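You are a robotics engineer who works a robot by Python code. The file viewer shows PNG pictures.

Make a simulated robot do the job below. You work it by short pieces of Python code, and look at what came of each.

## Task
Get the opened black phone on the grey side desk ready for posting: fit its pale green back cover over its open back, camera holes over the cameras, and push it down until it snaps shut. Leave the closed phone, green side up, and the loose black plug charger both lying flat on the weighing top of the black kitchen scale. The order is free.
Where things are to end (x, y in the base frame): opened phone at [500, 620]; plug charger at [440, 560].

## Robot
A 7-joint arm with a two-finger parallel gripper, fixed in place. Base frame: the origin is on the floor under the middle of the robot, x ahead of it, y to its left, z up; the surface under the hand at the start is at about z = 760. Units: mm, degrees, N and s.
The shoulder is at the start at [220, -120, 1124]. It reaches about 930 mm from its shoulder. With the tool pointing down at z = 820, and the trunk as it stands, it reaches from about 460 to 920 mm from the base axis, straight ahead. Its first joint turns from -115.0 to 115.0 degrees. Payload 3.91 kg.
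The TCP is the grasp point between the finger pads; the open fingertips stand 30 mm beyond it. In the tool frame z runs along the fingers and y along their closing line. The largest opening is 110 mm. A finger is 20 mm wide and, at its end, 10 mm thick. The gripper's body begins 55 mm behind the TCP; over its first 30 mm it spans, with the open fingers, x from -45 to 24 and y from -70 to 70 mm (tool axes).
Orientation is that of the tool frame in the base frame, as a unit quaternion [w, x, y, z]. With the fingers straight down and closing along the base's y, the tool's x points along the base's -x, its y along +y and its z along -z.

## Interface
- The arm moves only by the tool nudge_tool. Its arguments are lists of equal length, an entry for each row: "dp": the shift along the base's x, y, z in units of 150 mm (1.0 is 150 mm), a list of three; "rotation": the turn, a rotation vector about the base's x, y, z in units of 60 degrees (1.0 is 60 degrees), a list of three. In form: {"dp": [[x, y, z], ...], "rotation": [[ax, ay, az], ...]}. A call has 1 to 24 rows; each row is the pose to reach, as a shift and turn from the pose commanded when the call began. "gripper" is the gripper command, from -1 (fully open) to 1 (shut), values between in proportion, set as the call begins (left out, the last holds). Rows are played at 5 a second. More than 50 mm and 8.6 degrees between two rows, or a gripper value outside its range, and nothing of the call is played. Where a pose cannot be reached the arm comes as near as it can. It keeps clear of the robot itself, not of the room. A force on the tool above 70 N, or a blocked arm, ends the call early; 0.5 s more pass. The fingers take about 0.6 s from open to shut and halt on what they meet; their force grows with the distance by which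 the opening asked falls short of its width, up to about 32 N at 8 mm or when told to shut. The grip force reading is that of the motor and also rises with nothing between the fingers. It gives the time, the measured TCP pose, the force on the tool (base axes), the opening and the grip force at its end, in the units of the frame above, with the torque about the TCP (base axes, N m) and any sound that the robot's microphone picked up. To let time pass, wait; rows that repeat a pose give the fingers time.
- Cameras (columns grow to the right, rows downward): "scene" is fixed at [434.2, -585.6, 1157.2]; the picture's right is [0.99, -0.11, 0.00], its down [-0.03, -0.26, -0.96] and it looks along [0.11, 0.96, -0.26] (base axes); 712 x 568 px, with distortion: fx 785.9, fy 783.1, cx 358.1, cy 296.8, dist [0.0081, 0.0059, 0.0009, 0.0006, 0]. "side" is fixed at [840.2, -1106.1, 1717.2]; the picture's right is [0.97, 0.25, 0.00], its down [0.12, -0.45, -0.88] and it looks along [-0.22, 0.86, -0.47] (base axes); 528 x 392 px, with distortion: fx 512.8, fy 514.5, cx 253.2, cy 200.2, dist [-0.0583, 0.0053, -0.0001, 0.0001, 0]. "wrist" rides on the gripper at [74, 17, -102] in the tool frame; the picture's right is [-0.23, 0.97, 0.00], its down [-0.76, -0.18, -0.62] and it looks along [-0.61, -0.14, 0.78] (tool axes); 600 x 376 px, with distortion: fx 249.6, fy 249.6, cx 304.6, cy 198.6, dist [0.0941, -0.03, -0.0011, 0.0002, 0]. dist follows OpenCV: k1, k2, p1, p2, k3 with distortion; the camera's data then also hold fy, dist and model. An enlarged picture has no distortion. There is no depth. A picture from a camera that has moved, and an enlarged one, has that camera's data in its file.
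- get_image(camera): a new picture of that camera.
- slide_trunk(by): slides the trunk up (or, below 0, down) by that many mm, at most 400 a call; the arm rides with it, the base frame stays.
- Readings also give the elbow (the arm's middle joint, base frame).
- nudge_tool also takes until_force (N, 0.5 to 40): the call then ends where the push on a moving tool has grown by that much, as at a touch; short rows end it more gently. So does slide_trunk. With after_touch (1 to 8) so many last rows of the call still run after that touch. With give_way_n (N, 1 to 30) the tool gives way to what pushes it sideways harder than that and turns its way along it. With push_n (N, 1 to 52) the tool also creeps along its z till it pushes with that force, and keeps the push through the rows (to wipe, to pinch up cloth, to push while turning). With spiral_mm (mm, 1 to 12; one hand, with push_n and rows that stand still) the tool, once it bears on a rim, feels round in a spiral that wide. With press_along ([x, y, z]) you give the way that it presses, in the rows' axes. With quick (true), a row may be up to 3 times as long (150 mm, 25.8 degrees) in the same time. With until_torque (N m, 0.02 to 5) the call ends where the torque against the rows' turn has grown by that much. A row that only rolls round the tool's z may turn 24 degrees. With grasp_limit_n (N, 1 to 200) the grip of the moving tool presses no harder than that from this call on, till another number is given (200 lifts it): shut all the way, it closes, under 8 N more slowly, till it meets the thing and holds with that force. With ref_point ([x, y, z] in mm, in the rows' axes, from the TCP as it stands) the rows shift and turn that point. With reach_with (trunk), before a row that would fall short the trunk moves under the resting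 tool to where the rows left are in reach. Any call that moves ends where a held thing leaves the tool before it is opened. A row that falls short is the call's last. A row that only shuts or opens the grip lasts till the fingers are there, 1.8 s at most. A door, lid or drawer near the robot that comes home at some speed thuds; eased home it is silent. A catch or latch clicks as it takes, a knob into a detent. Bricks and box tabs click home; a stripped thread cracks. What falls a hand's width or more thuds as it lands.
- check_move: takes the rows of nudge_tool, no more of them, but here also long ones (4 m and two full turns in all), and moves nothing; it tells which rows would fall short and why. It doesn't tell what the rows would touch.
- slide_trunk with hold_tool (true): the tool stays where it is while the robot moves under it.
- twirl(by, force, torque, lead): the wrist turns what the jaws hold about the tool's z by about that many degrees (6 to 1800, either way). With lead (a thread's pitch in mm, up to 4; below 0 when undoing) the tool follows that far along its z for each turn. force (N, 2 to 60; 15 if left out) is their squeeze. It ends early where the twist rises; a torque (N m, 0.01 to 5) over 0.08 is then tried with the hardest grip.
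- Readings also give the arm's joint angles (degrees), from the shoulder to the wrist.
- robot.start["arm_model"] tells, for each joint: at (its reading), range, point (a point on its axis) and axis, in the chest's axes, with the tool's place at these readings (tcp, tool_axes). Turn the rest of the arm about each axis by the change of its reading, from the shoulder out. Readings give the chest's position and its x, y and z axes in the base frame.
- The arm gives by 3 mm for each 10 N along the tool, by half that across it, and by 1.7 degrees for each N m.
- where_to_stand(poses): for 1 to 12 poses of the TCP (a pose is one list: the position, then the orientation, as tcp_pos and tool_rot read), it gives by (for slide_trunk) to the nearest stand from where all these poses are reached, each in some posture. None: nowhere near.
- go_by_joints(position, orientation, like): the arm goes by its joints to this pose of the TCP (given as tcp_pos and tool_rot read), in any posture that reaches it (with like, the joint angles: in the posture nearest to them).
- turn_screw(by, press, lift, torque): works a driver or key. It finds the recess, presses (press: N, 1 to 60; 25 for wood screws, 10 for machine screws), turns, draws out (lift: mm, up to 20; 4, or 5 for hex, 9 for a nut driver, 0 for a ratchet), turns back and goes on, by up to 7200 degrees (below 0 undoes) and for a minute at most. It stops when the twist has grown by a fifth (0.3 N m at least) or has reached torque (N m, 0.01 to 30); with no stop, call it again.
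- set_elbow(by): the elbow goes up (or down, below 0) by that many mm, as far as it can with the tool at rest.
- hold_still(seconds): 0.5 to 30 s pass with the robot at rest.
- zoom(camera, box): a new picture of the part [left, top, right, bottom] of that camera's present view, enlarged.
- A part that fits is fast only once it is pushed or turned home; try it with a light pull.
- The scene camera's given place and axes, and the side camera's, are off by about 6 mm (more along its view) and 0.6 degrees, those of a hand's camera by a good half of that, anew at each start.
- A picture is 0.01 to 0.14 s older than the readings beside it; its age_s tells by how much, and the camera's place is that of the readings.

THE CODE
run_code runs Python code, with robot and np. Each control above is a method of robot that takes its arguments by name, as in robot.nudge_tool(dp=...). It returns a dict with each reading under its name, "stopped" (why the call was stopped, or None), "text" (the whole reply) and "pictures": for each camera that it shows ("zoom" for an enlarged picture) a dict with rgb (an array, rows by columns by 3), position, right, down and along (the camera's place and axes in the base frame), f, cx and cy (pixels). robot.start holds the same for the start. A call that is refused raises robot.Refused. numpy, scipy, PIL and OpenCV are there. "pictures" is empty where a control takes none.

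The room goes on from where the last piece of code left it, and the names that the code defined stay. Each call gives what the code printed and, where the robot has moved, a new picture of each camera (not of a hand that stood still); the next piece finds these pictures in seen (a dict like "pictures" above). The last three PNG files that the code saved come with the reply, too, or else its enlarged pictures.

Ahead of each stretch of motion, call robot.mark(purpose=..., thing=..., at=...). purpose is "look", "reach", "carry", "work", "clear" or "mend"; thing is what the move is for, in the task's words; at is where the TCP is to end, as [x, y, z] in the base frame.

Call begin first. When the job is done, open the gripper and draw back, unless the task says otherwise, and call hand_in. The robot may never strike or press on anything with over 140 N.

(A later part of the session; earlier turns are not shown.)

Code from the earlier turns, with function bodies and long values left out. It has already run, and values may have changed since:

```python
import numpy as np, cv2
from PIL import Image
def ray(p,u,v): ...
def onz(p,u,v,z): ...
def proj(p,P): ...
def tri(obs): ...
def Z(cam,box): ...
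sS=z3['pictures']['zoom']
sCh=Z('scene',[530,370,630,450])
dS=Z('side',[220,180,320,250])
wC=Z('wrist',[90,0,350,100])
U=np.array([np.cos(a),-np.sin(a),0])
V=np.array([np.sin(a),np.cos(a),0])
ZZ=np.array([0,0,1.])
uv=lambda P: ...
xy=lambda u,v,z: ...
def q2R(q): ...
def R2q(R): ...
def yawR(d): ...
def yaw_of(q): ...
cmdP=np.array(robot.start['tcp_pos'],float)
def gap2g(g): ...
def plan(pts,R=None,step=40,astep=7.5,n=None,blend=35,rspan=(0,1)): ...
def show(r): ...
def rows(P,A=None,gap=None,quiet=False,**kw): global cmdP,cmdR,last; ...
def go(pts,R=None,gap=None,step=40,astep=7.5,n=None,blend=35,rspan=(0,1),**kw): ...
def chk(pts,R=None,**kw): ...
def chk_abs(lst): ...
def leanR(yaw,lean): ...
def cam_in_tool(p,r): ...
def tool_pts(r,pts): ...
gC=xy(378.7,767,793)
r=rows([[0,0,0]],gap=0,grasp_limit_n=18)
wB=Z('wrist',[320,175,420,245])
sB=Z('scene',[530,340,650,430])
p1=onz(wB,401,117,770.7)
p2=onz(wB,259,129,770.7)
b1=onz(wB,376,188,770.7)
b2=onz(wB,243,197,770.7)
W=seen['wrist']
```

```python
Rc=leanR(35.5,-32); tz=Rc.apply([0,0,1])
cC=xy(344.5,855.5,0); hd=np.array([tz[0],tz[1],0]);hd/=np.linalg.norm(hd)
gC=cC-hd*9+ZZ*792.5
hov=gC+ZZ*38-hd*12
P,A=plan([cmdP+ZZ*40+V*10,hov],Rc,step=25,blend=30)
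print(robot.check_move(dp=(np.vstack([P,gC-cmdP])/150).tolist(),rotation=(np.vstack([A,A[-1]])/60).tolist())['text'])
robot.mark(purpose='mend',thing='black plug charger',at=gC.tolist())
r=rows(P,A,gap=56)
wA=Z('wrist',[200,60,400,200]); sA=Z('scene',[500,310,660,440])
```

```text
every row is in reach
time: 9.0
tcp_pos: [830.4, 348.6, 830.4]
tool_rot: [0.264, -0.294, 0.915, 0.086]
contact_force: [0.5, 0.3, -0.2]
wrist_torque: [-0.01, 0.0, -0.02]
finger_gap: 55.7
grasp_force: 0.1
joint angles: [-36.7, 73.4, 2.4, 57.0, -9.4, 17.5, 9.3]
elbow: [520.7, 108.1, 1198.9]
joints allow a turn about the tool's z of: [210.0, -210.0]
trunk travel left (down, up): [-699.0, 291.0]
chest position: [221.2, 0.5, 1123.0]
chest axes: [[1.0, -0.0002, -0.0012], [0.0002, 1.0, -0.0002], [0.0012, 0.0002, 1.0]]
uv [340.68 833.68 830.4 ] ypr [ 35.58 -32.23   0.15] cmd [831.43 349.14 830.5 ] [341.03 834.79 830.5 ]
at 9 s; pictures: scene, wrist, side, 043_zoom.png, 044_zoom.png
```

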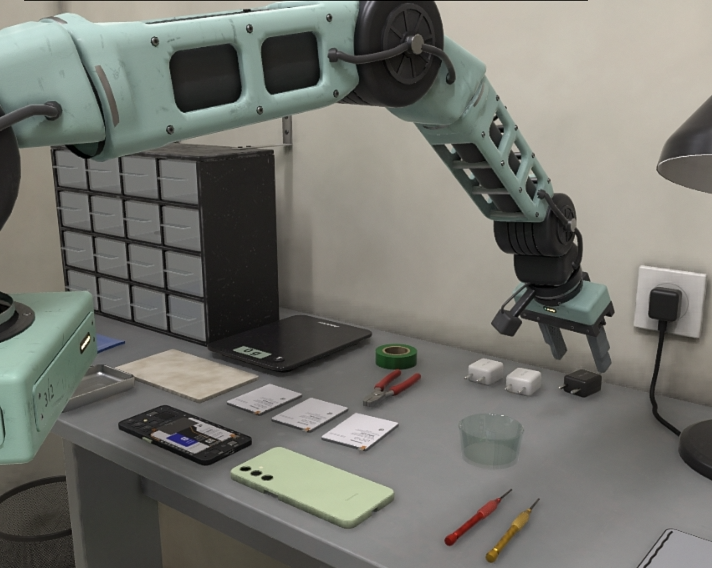

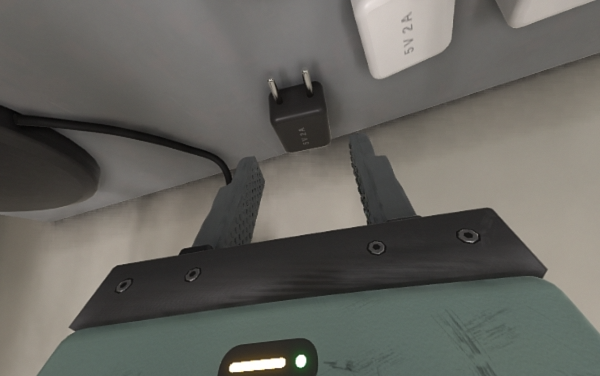

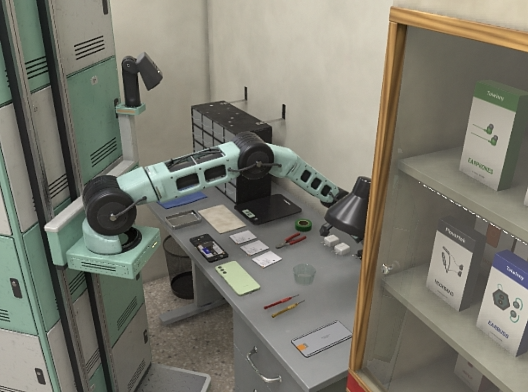

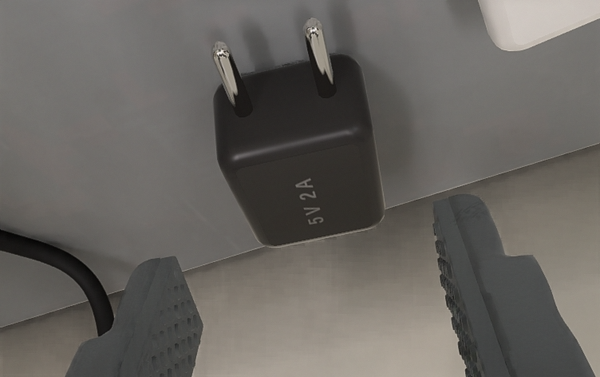

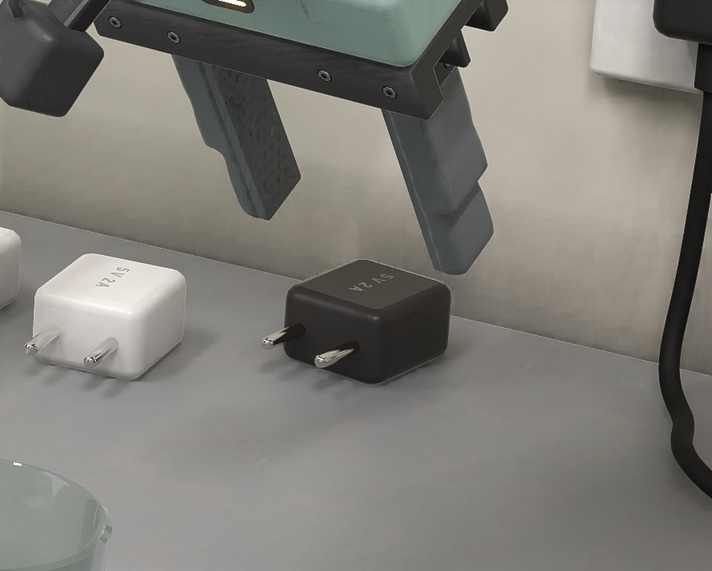

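```python
p1=onz(wA,313,24,770.7);p2=onz(wA,220,47,770.7);tx=onz(wA,311,202,783.5)
print(uv(p1),uv(p2),uv(tx),uv(gC))
gC=tx*[1,1,0]-hd*9+ZZ*792.3
print(uv(gC))
r=go([gC],step=15)
wA2=Z('wrist',[220,90,400,240]); sA2=Z('scene',[520,330,640,420])
```

```text
[328.65 819.51 770.7 ] [346.88 816.29 770.7 ] [344.52 856.06 783.5 ] [343.01 846.62 792.5 ]
[343.03 847.19 792.3 ]
time: 10.2
tcp_pos: [839.3, 356.2, 794.6]
tool_rot: [0.263, -0.294, 0.915, 0.086]
contact_force: [0.3, -0.6, -0.8]
wrist_torque: [0.01, 0.0, -0.04]
finger_gap: 55.7
grasp_force: 0.0
joint angles: [-36.6, 80.7, 2.9, 47.7, -9.4, 19.6, 8.6]
elbow: [524.2, 107.7, 1148.7]
joints allow a turn about the tool's z of: [200.0, -210.0]
trunk travel left (down, up): [-699.0, 291.0]
chest position: [221.2, 0.6, 1123.0]
chest axes: [[1.0, 0.0, -0.0012], [0.0, 1.0, -0.0002], [0.0012, 0.0002, 1.0]]
uv [341.6  845.35 794.6 ] ypr [ 35.57 -32.12   0.19] cmd [841.61 356.49 792.3 ] [343.03 847.19 792.3 ]
at 10 s; pictures: scene, wrist, side, 047_zoom.png, 048_zoom.png
```

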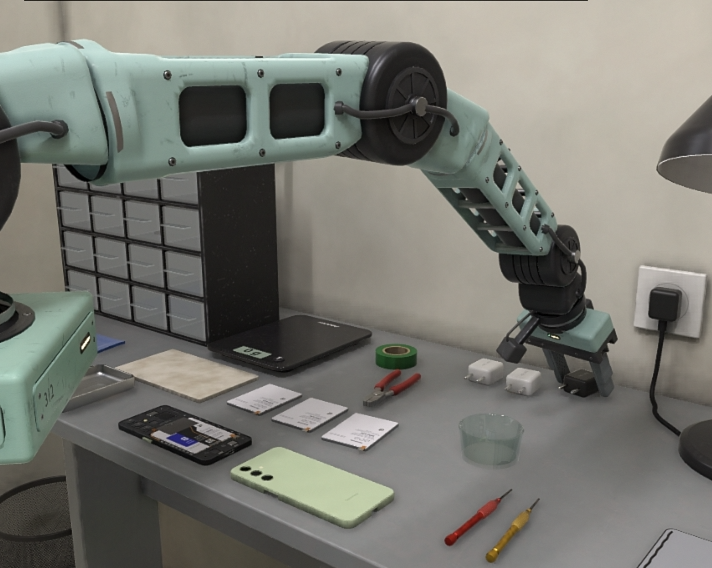

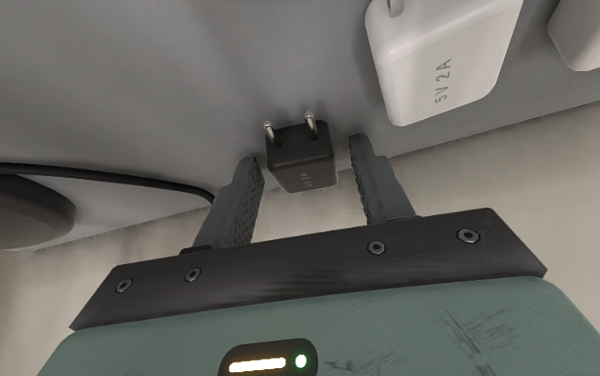

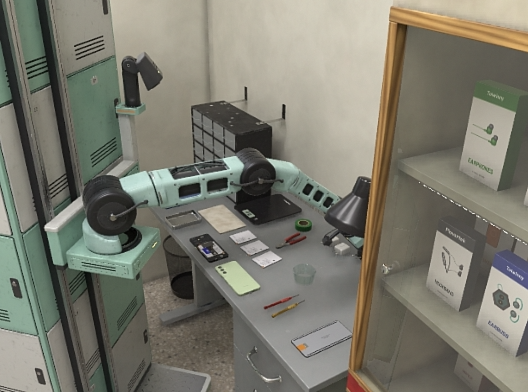

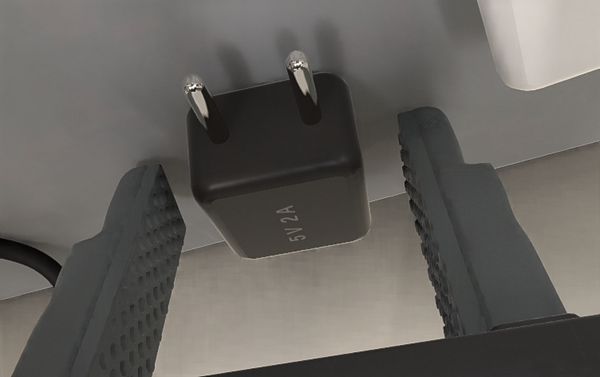

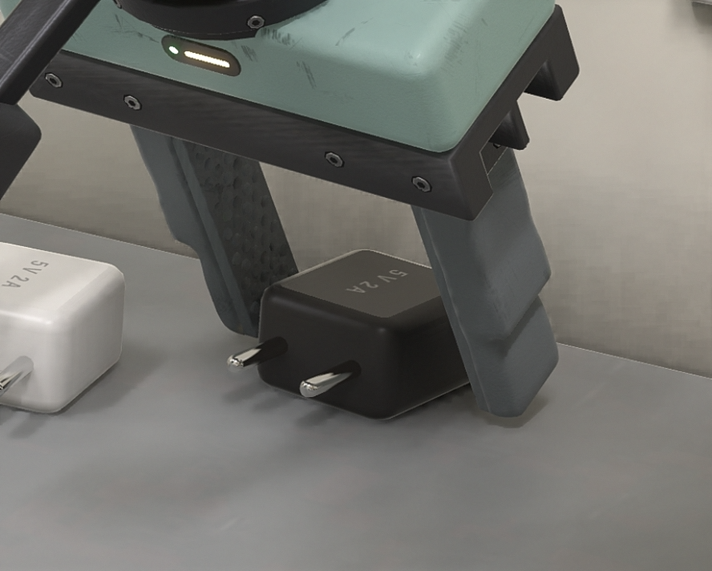

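```python
robot.mark(purpose='reach',thing='black plug charger',at=gC.tolist())
r=rows([[0,0,0]],gap=0,grasp_limit_n=20)
rGch=r
```

```text
time: 11.8
tcp_pos: [841.1, 356.0, 792.8]
tool_rot: [0.265, -0.294, 0.914, 0.085]
contact_force: [0.3, -0.9, 1.0]
mean force: [0.02, -0.09, 0.5]
wrist_torque: [0.04, 0.0, 0.01]
finger_gap: 35.0
grasp_force: 18.1
joint angles: [-36.8, 80.6, 2.7, 47.8, -9.4, 19.5, 8.7]
elbow: [524.2, 107.7, 1148.7]
joints allow a turn about the tool's z of: [200.0, -210.0]
trunk travel left (down, up): [-699.0, 291.0]
chest position: [221.1, 0.6, 1123.1]
chest axes: [[1.0, 0.0, -0.0011], [0.0, 1.0, -0.0001], [0.0011, 0.0001, 1.0]]
uv [343.02 846.48 792.8 ] ypr [ 35.67 -32.33  -0.03] cmd [841.61 356.49 792.3 ] [343.03 847.19 792.3 ]
at 12 s; pictures: scene, wrist, side
```

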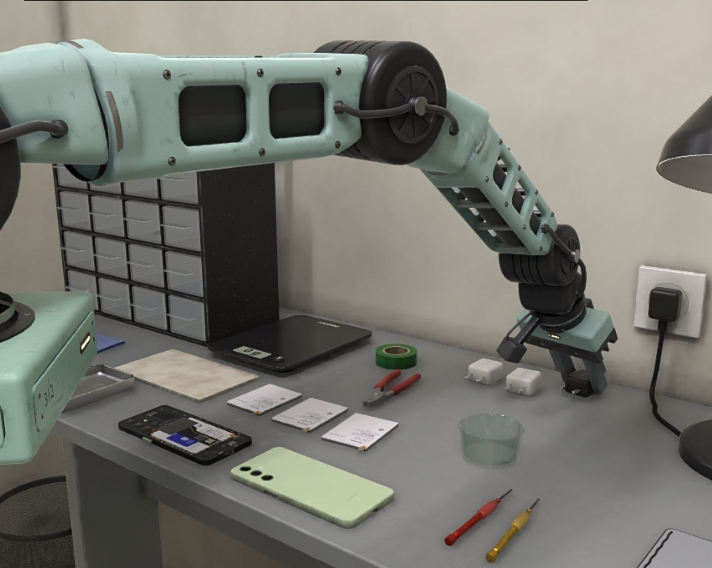

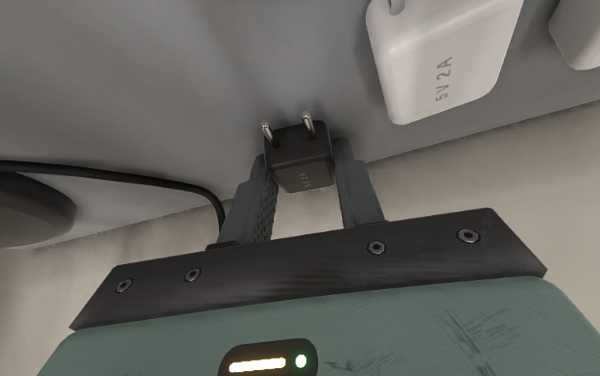

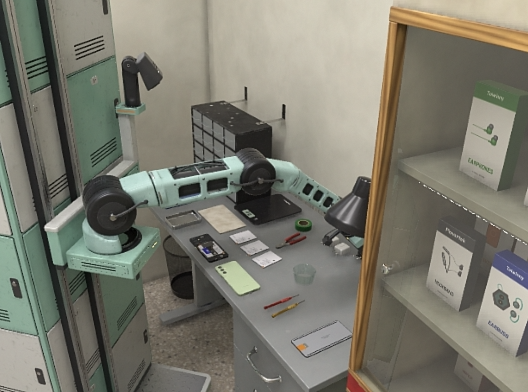

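```python
Rp=leanR(42,-32); tz=Rp.apply([0,0,1]); hd=np.array([tz[0],tz[1],0]);hd/=np.linalg.norm(hd)
pC=xy(-85,703,809)-hd*9.5
pts=[cmdP+ZZ*72-V*20,pC+ZZ*58,pC+ZZ*18]
P,A=plan(pts,Rp,step=42,blend=45)
print(len(P),robot.check_move(dp=(P/150).tolist(),rotation=(A/60).tolist())['text'])
robot.mark(purpose='carry',thing='black plug charger',at=pC.tolist())
r=rows(P,A)
rH=r
wS=Z('wrist',[100,0,600,260]); sS2=Z('scene',[200,250,390,400])
```

```text
18 every row is in reach
time: 17.2
tcp_pos: [429.6, 549.7, 826.8]
tool_rot: [0.258, -0.343, 0.897, 0.1]
contact_force: [0.1, 0.0, -0.2]
wrist_torque: [0.0, 0.02, 0.04]
finger_gap: 35.0
grasp_force: 18.5
joint angles: [-89.2, 68.6, -19.8, 73.9, -12.7, 14.8, 55.4]
elbow: [238.7, 248.0, 1229.3]
joints allow a turn about the tool's z of: [10.0, -260.0]
trunk travel left (down, up): [-699.0, 291.0]
chest position: [220.5, 1.0, 1123.1]
chest axes: [[1.0, 0.0, -0.0006], [0.0, 1.0, -0.0005], [0.0006, 0.0005, 1.0]]
uv [-84.92 692.47 826.8 ] ypr [ 41.81 -32.15   0.16] cmd [429.93 550.84 827.  ] [-85.5  693.51 827.  ]
at 17 s; pictures: scene, wrist, side, 054_zoom.png, 055_zoom.png
```

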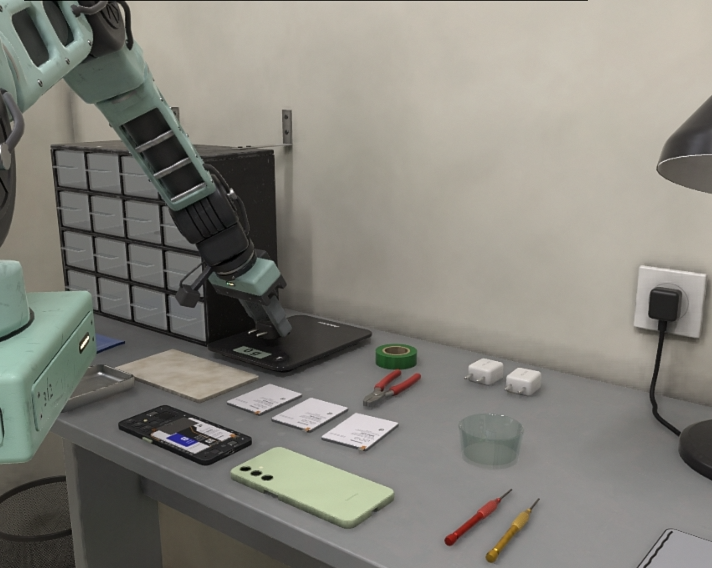

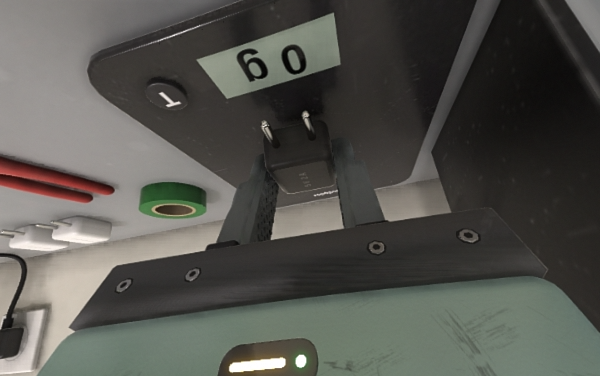

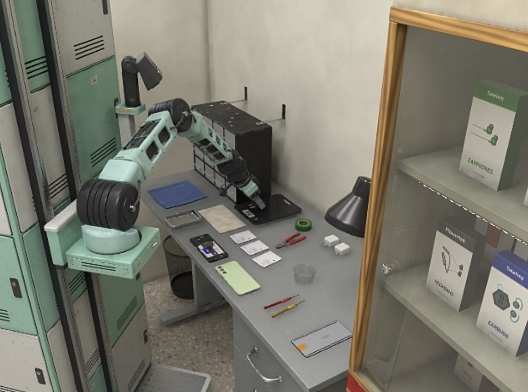

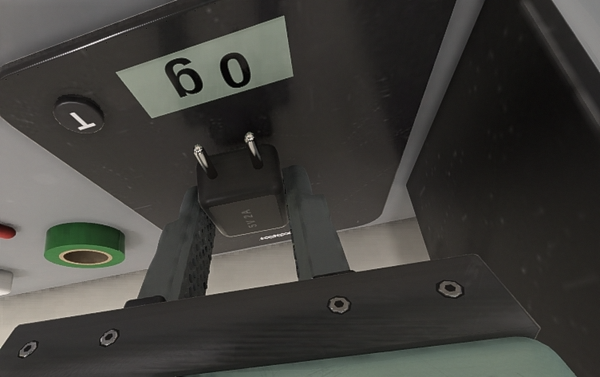

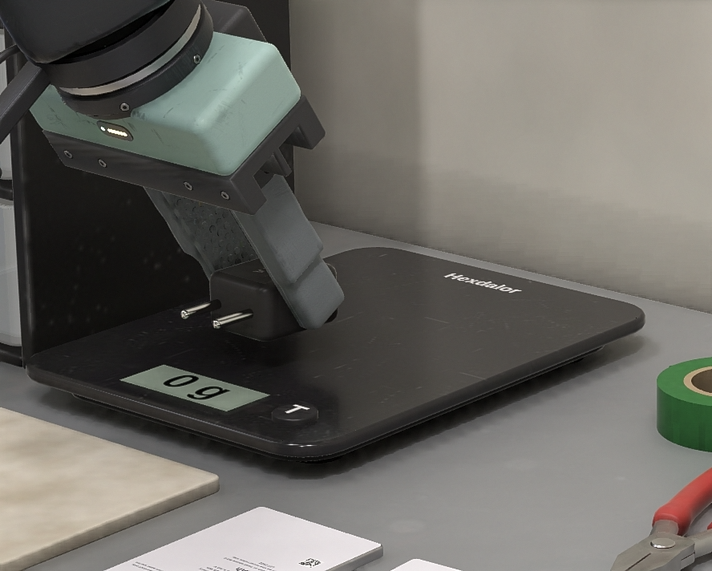

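```python
W=seen['wrist']; wSfull=W
for z in (775,778):
    print(z,'disp',[uv(onz(wS,*q,z)) for q in [(116,71),(284,15),(294,76),(152,118)]])
    print(' left edge',[uv(onz(wS,*q,z)) for q in [(455,5),(382,212)]],'right edge',[uv(onz(wS,*q,z)) for q in [(0,115),(160,229)]],'back',uv(onz(wS,250,248,z)))
print('cab base',[uv(onz(wS,*q,758.7)) for q in [(484,3),(406,186)]])
print(tri([(wS,284,15),(sS,120,323),(dS,114,175)]),tri([(wS,116,71),(sS,227,354),(dS,157,209)]))
r=rows([[0,0,-z] for z in (4,8,11,13.5,16,18,20,22,24)],until_force=2.0)
sS3=Z('scene',[220,290,330,375])
```

```text
775 disp [array([-53.09, 650.5 , 775.  ]), array([-112.95,  650.78,  775.  ]), array([-113.33,  675.44,  775.  ]), array([-52.72, 675.21, 775.  ])]
 left edge [array([-167.66,  666.29,  775.  ]), array([-168.48,  840.34,  775.  ])] right edge [array([ -0.88, 652.31, 775.  ]), array([  1.51, 780.29, 775.  ])] back [-48.51 864.35 775.  ]
778 disp [array([-54.73, 648.29, 778.  ]), array([-112.78,  648.56,  778.  ]), array([-113.15,  672.48,  778.  ]), array([-54.37, 672.26, 778.  ])]
 left edge [array([-165.84,  663.6 ,  778.  ]), array([-166.63,  832.41,  778.  ])] right edge [array([ -4.09, 650.05, 778.  ]), array([ -1.77, 774.17, 778.  ])] back [-50.29 855.69 778.  ]
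cab base [array([-188.77,  683.93,  758.7 ]), array([-190.86,  835.52,  758.7 ])]
(array([373.66, 535.44, 773.99]), [np.float64(7.175936564175638), np.float64(3.182973891528928), np.float64(4.282519150047345)]) (array([415.71, 494.62, 774.  ]), [np.float64(6.185645058066388), np.float64(3.1244129972556953), np.float64(3.416278621651348)])
time: 19.2
tcp_pos: [429.2, 550.3, 811.2]
tool_rot: [0.258, -0.343, 0.897, 0.1]
contact_force: [0.2, 0.1, -0.7]
wrist_torque: [-0.02, -0.01, 0.02]
finger_gap: 35.0
grasp_force: 18.4
joint angles: [-89.2, 70.6, -20.0, 72.7, -12.4, 14.2, 55.8]
elbow: [238.7, 251.7, 1214.9]
joints allow a turn about the tool's z of: [90.0, -270.0]
trunk travel left (down, up): [-699.0, 291.0]
chest position: [220.5, 1.0, 1123.1]
chest axes: [[1.0, 0.0, -0.0006], [0.0, 1.0, -0.0005], [0.0006, 0.0005, 1.0]]
stopped in row 7: the force on the tool changed by as much as was asked; the commanded pose now lies on the row's line, as far along as the tool got
uv [-85.63 692.61 811.2 ] ypr [ 41.81 -32.15   0.16] cmd [429.2 550.3 811.2] [-85.63 692.61 811.2 ]
at 19 s; pictures: scene, wrist, side, 058_zoom.png
```

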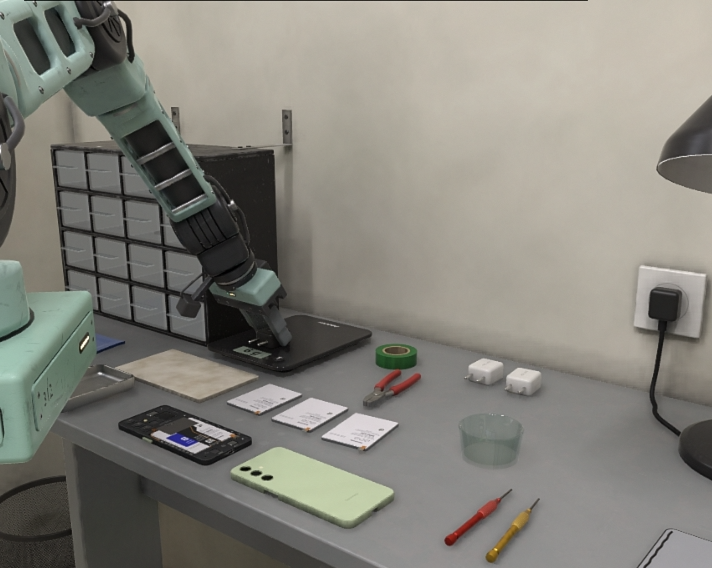

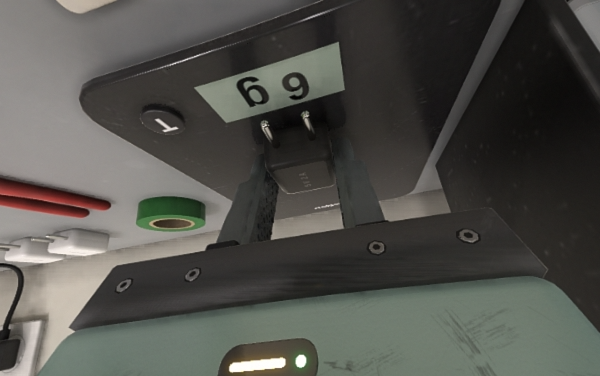

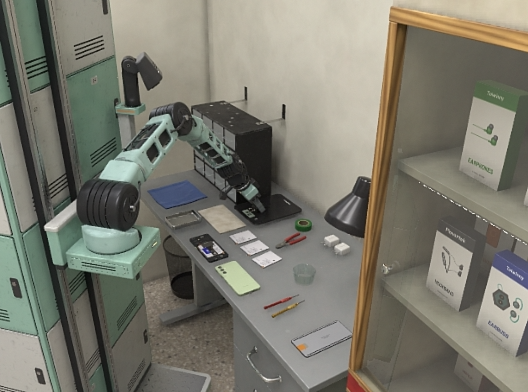

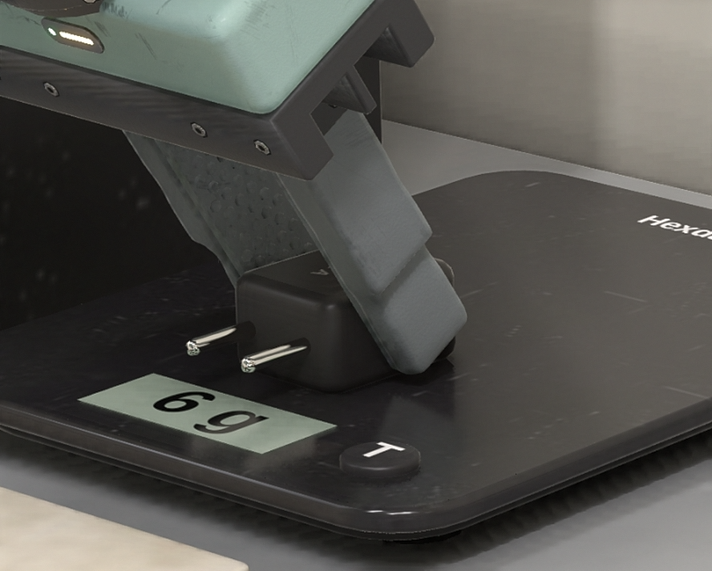

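```python
view=xy(2,452,868)
robot.mark(purpose='clear',thing='black plug charger',at=(cmdP+ZZ*60-V*25).tolist())
r=rows([[0,0,0]],gap=94,quiet=True)
P,A=plan([cmdP+ZZ*62-V*25,view],yawR(-45),step=40,astep=8.2,blend=45,rspan=(0.12,1))
t=robot.check_move(dp=(P/150).tolist(),rotation=(A/60).tolist())['text'];print(len(P),t)
if 'every row' in t:
    robot.mark(purpose='reach',thing='pale green back cover',at=view.tolist())
    r=rows(P,A); rV1=r
```

```text
17 every row is in reach
time: 25.1
tcp_pos: [319.5, 317.9, 869.3]
tool_rot: [-0.001, 0.382, 0.924, 0.001]
contact_force: [0.2, 0.5, 0.1]
wrist_torque: [-0.02, -0.02, -0.01]
finger_gap: 93.9
grasp_force: 0.1
joint angles: [-70.5, 43.5, 8.3, 115.4, -15.2, 21.9, 135.6]
elbow: [312.2, 153.9, 1375.3]
joints allow a turn about the tool's z of: [40.0, -350.0]
trunk travel left (down, up): [-699.0, 291.0]
chest position: [220.5, 0.6, 1123.4]
chest axes: [[1.0, 0.0, -0.0006], [0.0, 1.0, -0.0002], [0.0006, 0.0002, 1.0]]
uv [  1.13 450.71 869.3 ] ypr [-44.92   0.15   0.06] cmd [321.03 318.2  868.  ] [  2. 452. 868.]
at 25 s; pictures: scene, wrist, side
```

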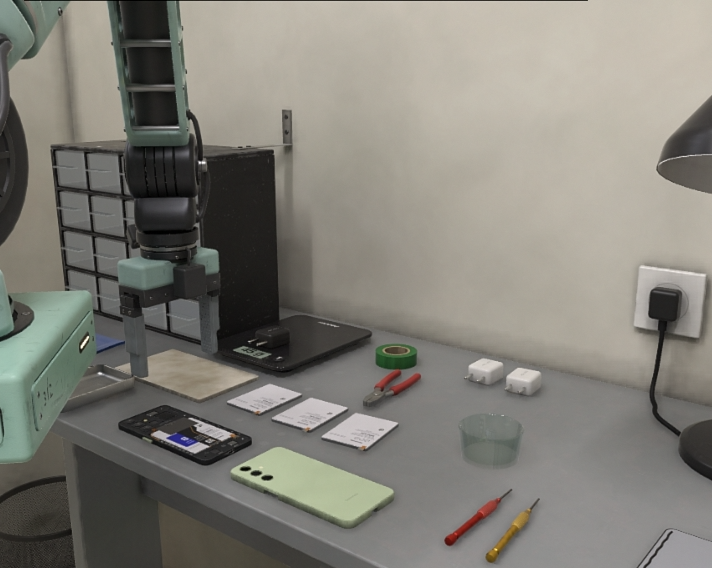

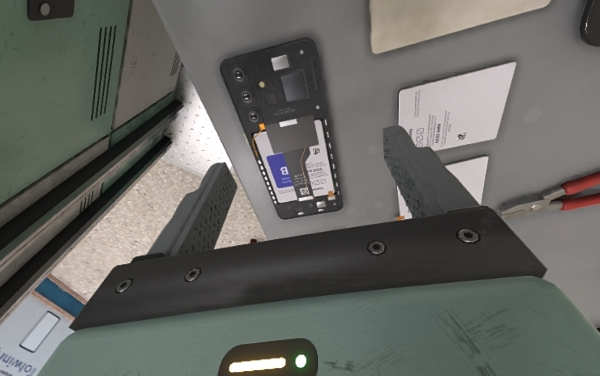

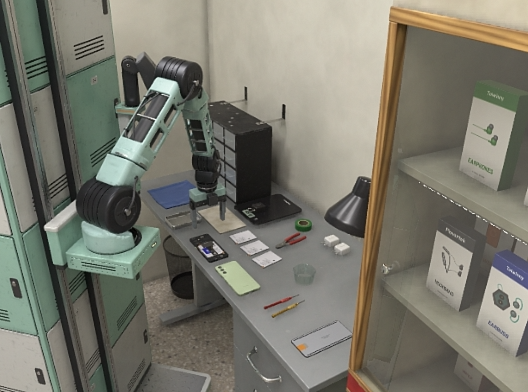

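```python
wV1=seen['wrist']
def tiles(cam,box,w,h):
    out=[]
    nx=int(np.ceil((box[2]-box[0])/(w*0.9)));ny=int(np.ceil((box[3]-box[1])/(h*0.9)))
    for x in np.linspace(box[0],max(box[0],box[2]-w),nx):
        for y in np.linspace(box[1],max(box[1],box[3]-h),ny):
            out.append(Z(cam,[int(x),int(y),int(x)+w,int(y)+h]))
    return out
def pin(p,P):
    Q=P-p['position'];d=Q@p['along']
    return p['cx']+p['f']*(Q@p['right'])/d,p['cy']+p['f']*(Q@p['down'])/d
def sample(ts,P):
    acc=np.zeros(P.shape[:-1]+(3,));ws=np.zeros(P.shape[:-1])
    for p in ts:
        x,y=pin(p,P);H,Wd=p['rgb'].shape[:2]
        w=np.clip(np.minimum(np.minimum(x,Wd-1-x),np.minimum(y,H-1-y)),0,40)
        acc+=cv2.remap(p['rgb'].astype(np.float32),x.astype(np.float32),y.astype(np.float32),cv2.INTER_LINEAR)*w[...,None];ws+=w
    return acc/np.maximum(ws,1e-6)[...,None]
def rect(ts,u0,u1,v0,v1,z,s=6):
    uu,vv=np.meshgrid(u0+np.arange(int((u1-u0)*s))/s,v1-np.arange(int((v1-v0)*s))/s)
    return sample(ts,uu[...,None]*U+vv[...,None]*V+z*ZZ).astype(np.uint8)
tV1=tiles('wrist',[205,25,360,230],120,75)
tV1b=tiles('wrist',[360,0,560,230],160,100)
print(tV1[0]['position'],wV1['position'],cam_in_tool(wV1,rV1))
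tS0=tiles('scene',[105,375,410,540],120,96)
tD0=tiles('side',[180,220,290,300],88,66)
Image.fromarray(rect(tV1,-55,145,375,490,766)).save('a.png')
Image.fromarray(rect(tS0,-55,145,365,480,762)).save('b.png')
Image.fromarray(Z('scene',[220,300,330,385])['rgb']).save('c.png')
```

```text
[279.6 382.3 971.6] [279.6 382.3 971.6] (array([  73.99,   17.53, -102.09]), array([-0.23,  0.97,  0.  ]), array([-0.76, -0.18, -0.62]), array([-0.6 , -0.14,  0.78]))
at 25 s; pictures: a.png, b.png, c.png
```

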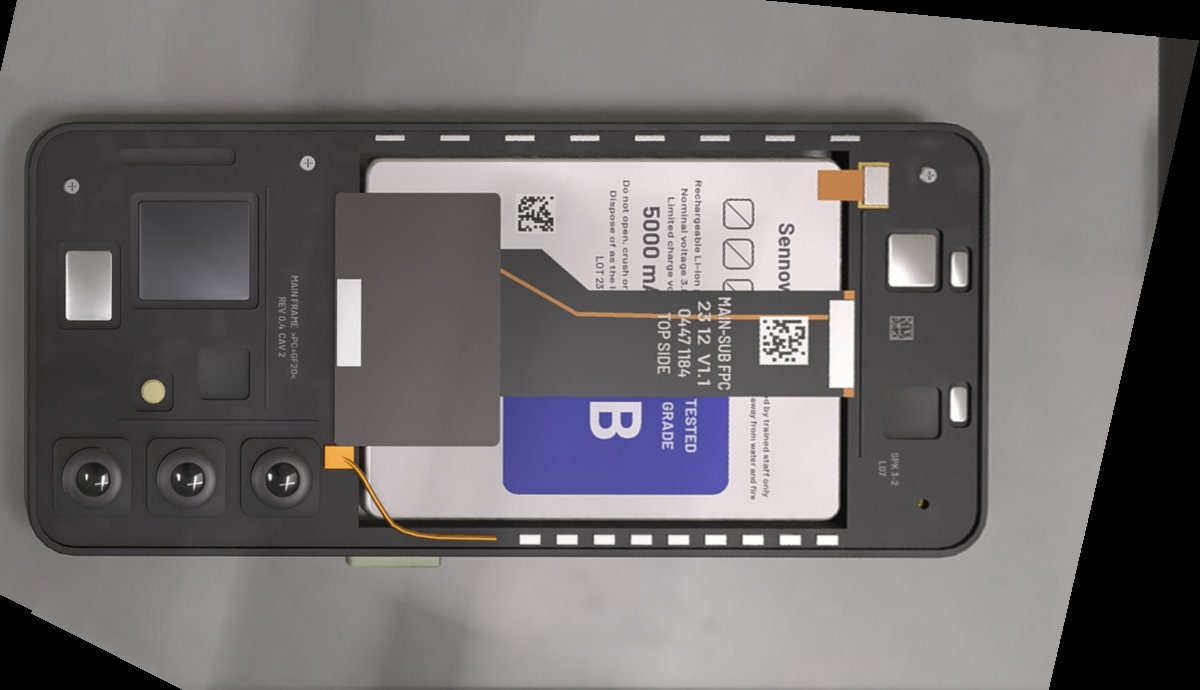

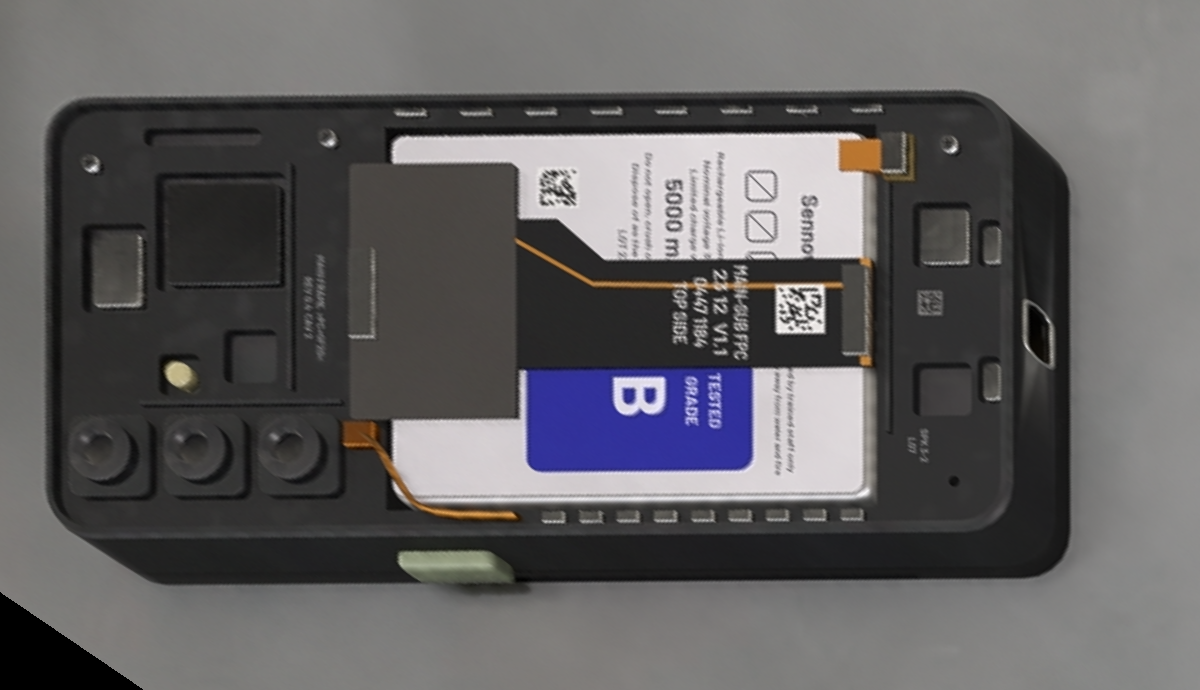

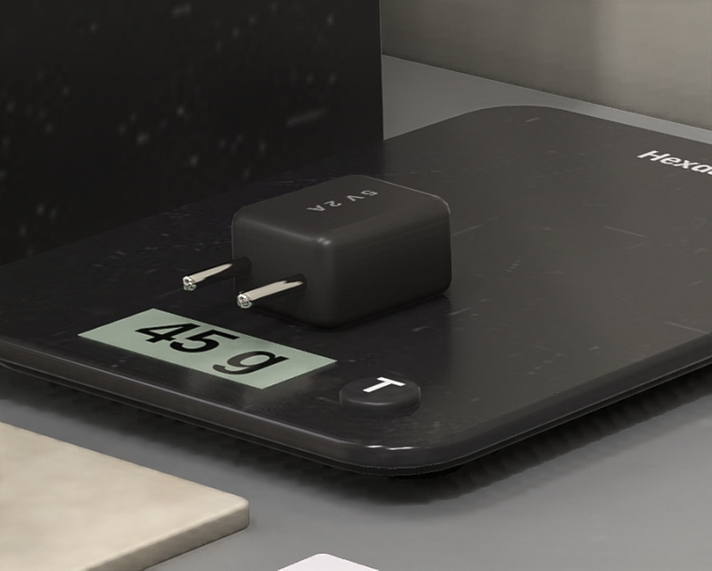

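```python
Image.fromarray(rect(tS0,135,335,365,480,762)).save('a.png')
Image.fromarray(rect(tD0,-60,340,365,490,764,3)).save('b.png')
```

```text
at 25 s; pictures: a.png, b.png
```

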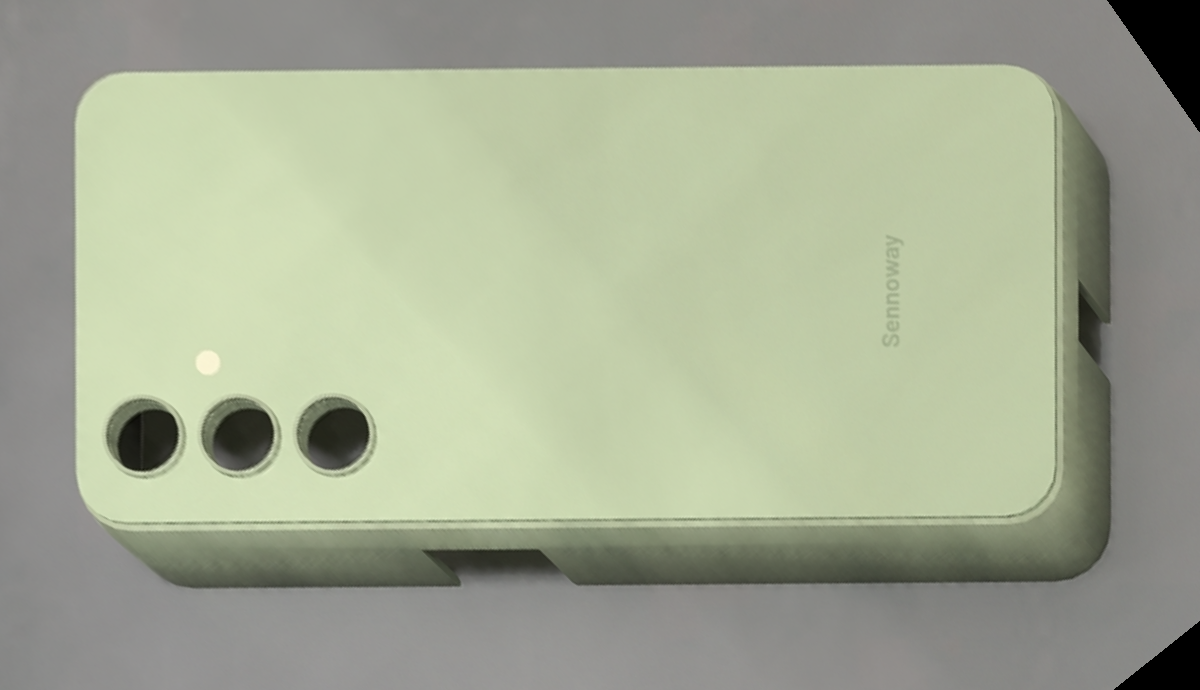

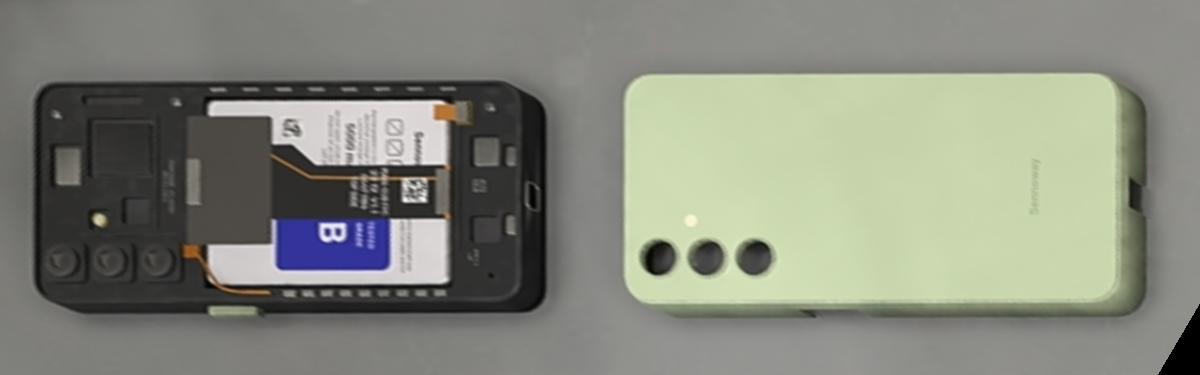

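```python
robot.mark(purpose='reach',thing='pale green back cover',at=xy(228,433.5,791).tolist())
r=go([xy(200,452,868)],step=38); rV2=r
tV2=tiles('wrist',[205,25,360,230],120,75)
wV2=robot.get_image(camera='wrist')['pictures']['wrist']
print(cam_in_tool(wV2,rV2))
Image.fromarray(rect(tV2,143,343,375,490,766)).save('a.png')
sF2=Z('scene',[230,330,400,470]); Image.fromarray(sF2['rgb']).save('b.png')
```

```text
time: 27.8
tcp_pos: [460.7, 179.4, 868.4]
tool_rot: [-0.002, 0.381, 0.925, 0.001]
contact_force: [0.4, 0.1, 0.3]
wrist_torque: [-0.04, 0.0, 0.0]
finger_gap: 93.9
grasp_force: 0.1
joint angles: [-44.5, 39.3, 7.7, 127.9, -20.3, 13.7, 115.1]
elbow: [408.9, 73.6, 1394.4]
joints allow a turn about the tool's z of: [130.0, -330.0]
trunk travel left (down, up): [-699.0, 291.0]
chest position: [220.8, 0.4, 1123.4]
chest axes: [[1.0, 0.0, -0.0008], [0.0, 1.0, 0.0], [0.0008, 0.0, 1.0]]
uv [198.91 452.62 868.4 ] ypr [-44.77   0.26   0.02] cmd [461.03 178.19 868.  ] [200. 452. 868.]
(array([  73.72,   17.65, -102.77]), array([-0.23,  0.97, -0.  ]), array([-0.76, -0.18, -0.62]), array([-0.61, -0.14,  0.78]))
at 28 s; pictures: scene, wrist, side, a.png, b.png
```

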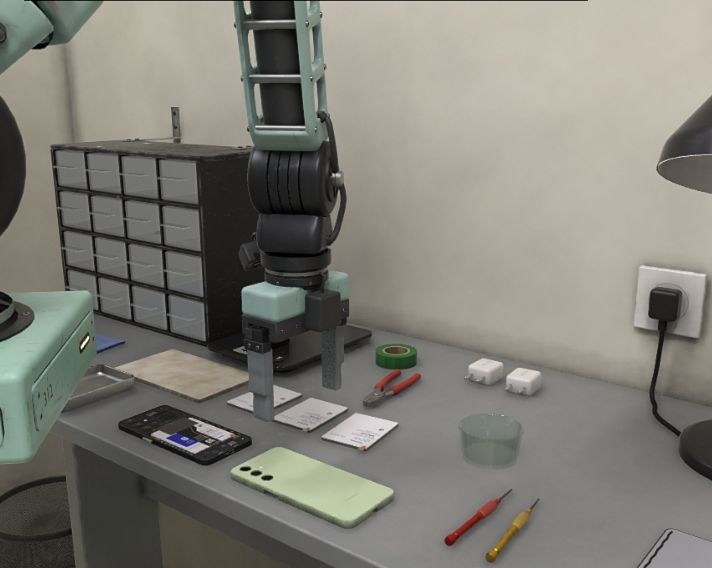

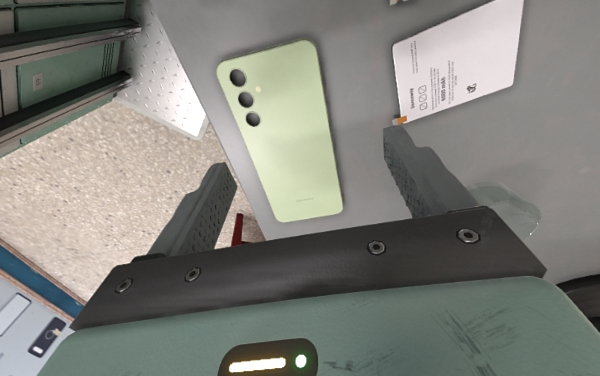

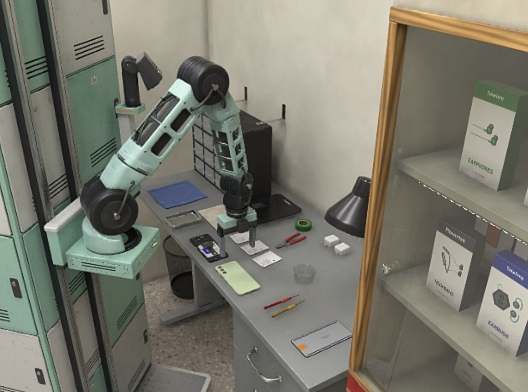

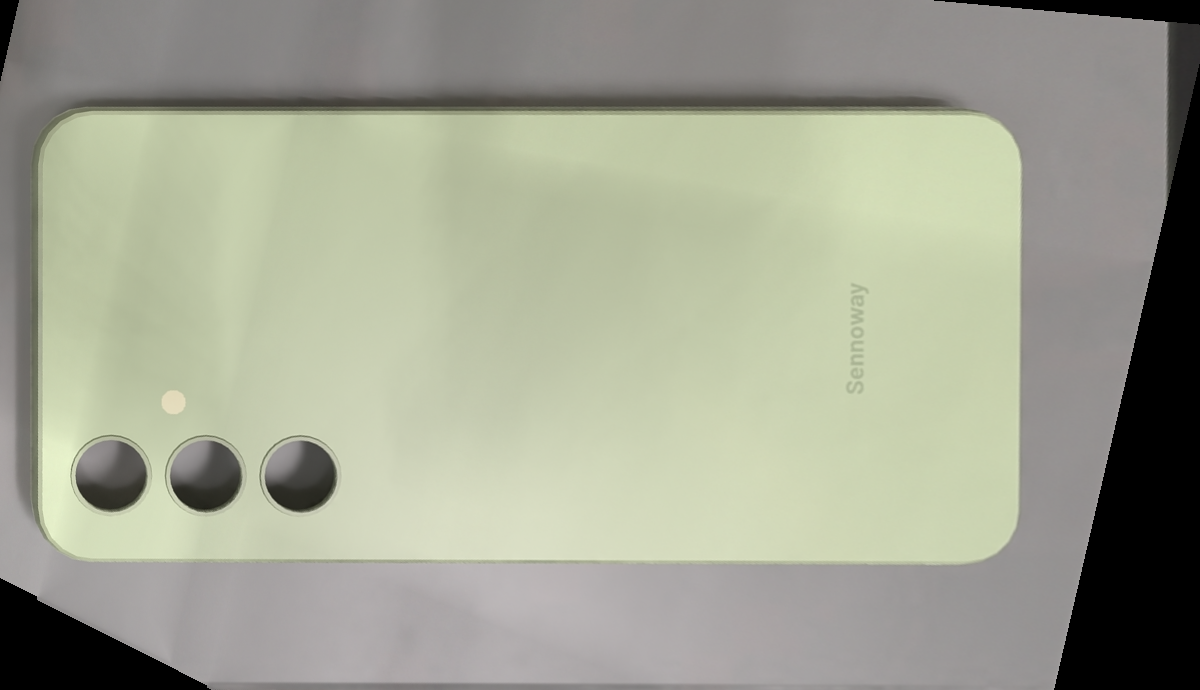

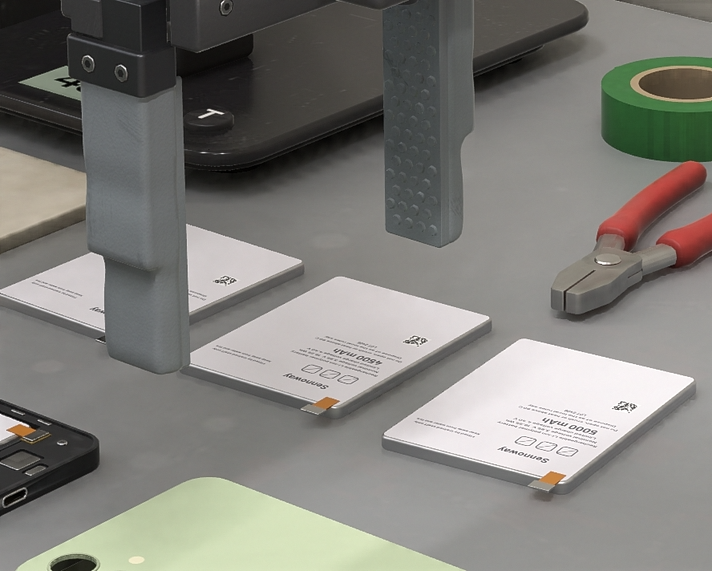

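```python
tV2b=tiles('wrist',[380,0,540,135],160,100)
tS1=tiles('scene',[220,370,410,460],120,96)
tD1=tiles('side',[220,222,290,275],88,66)
tW0=[wC]
im=[rect(t,-10,260,480,600,762,4) for t in (tV1b,tV2b,tW0)]
Image.fromarray(np.vstack(im)).save('a.png')
im=[rect(tS1,-10,260,480,600,758,4),rect(tD1,-10,260,480,600,760,4)]
Image.fromarray(np.vstack(im)).save('b.png')
wFa=Z('wrist',[180,150,280,213]);wFb=Z('wrist',[360,110,460,173]);dF2=Z('side',[190,205,278,271])
Image.fromarray(np.vstack([np.hstack([wFa['rgb'][:376],wFb['rgb'][:376]]),np.pad(dF2['rgb'],((0,0),(0,1200-528),(0,0)))])).save('c.png')
print(Image.open('030_zoom.png').info)
```

```text
Traceback (most recent call last):
  File "code23", line 12, in <module>
    print(Image.open('030_zoom.png').info)
          ~~~~~~~~~~^^^^^^^^^^^^^^^^
FileNotFoundError: [Errno 2] No such file or directory: '030_zoom.png'
at 28 s; pictures: a.png, b.png, c.png
```

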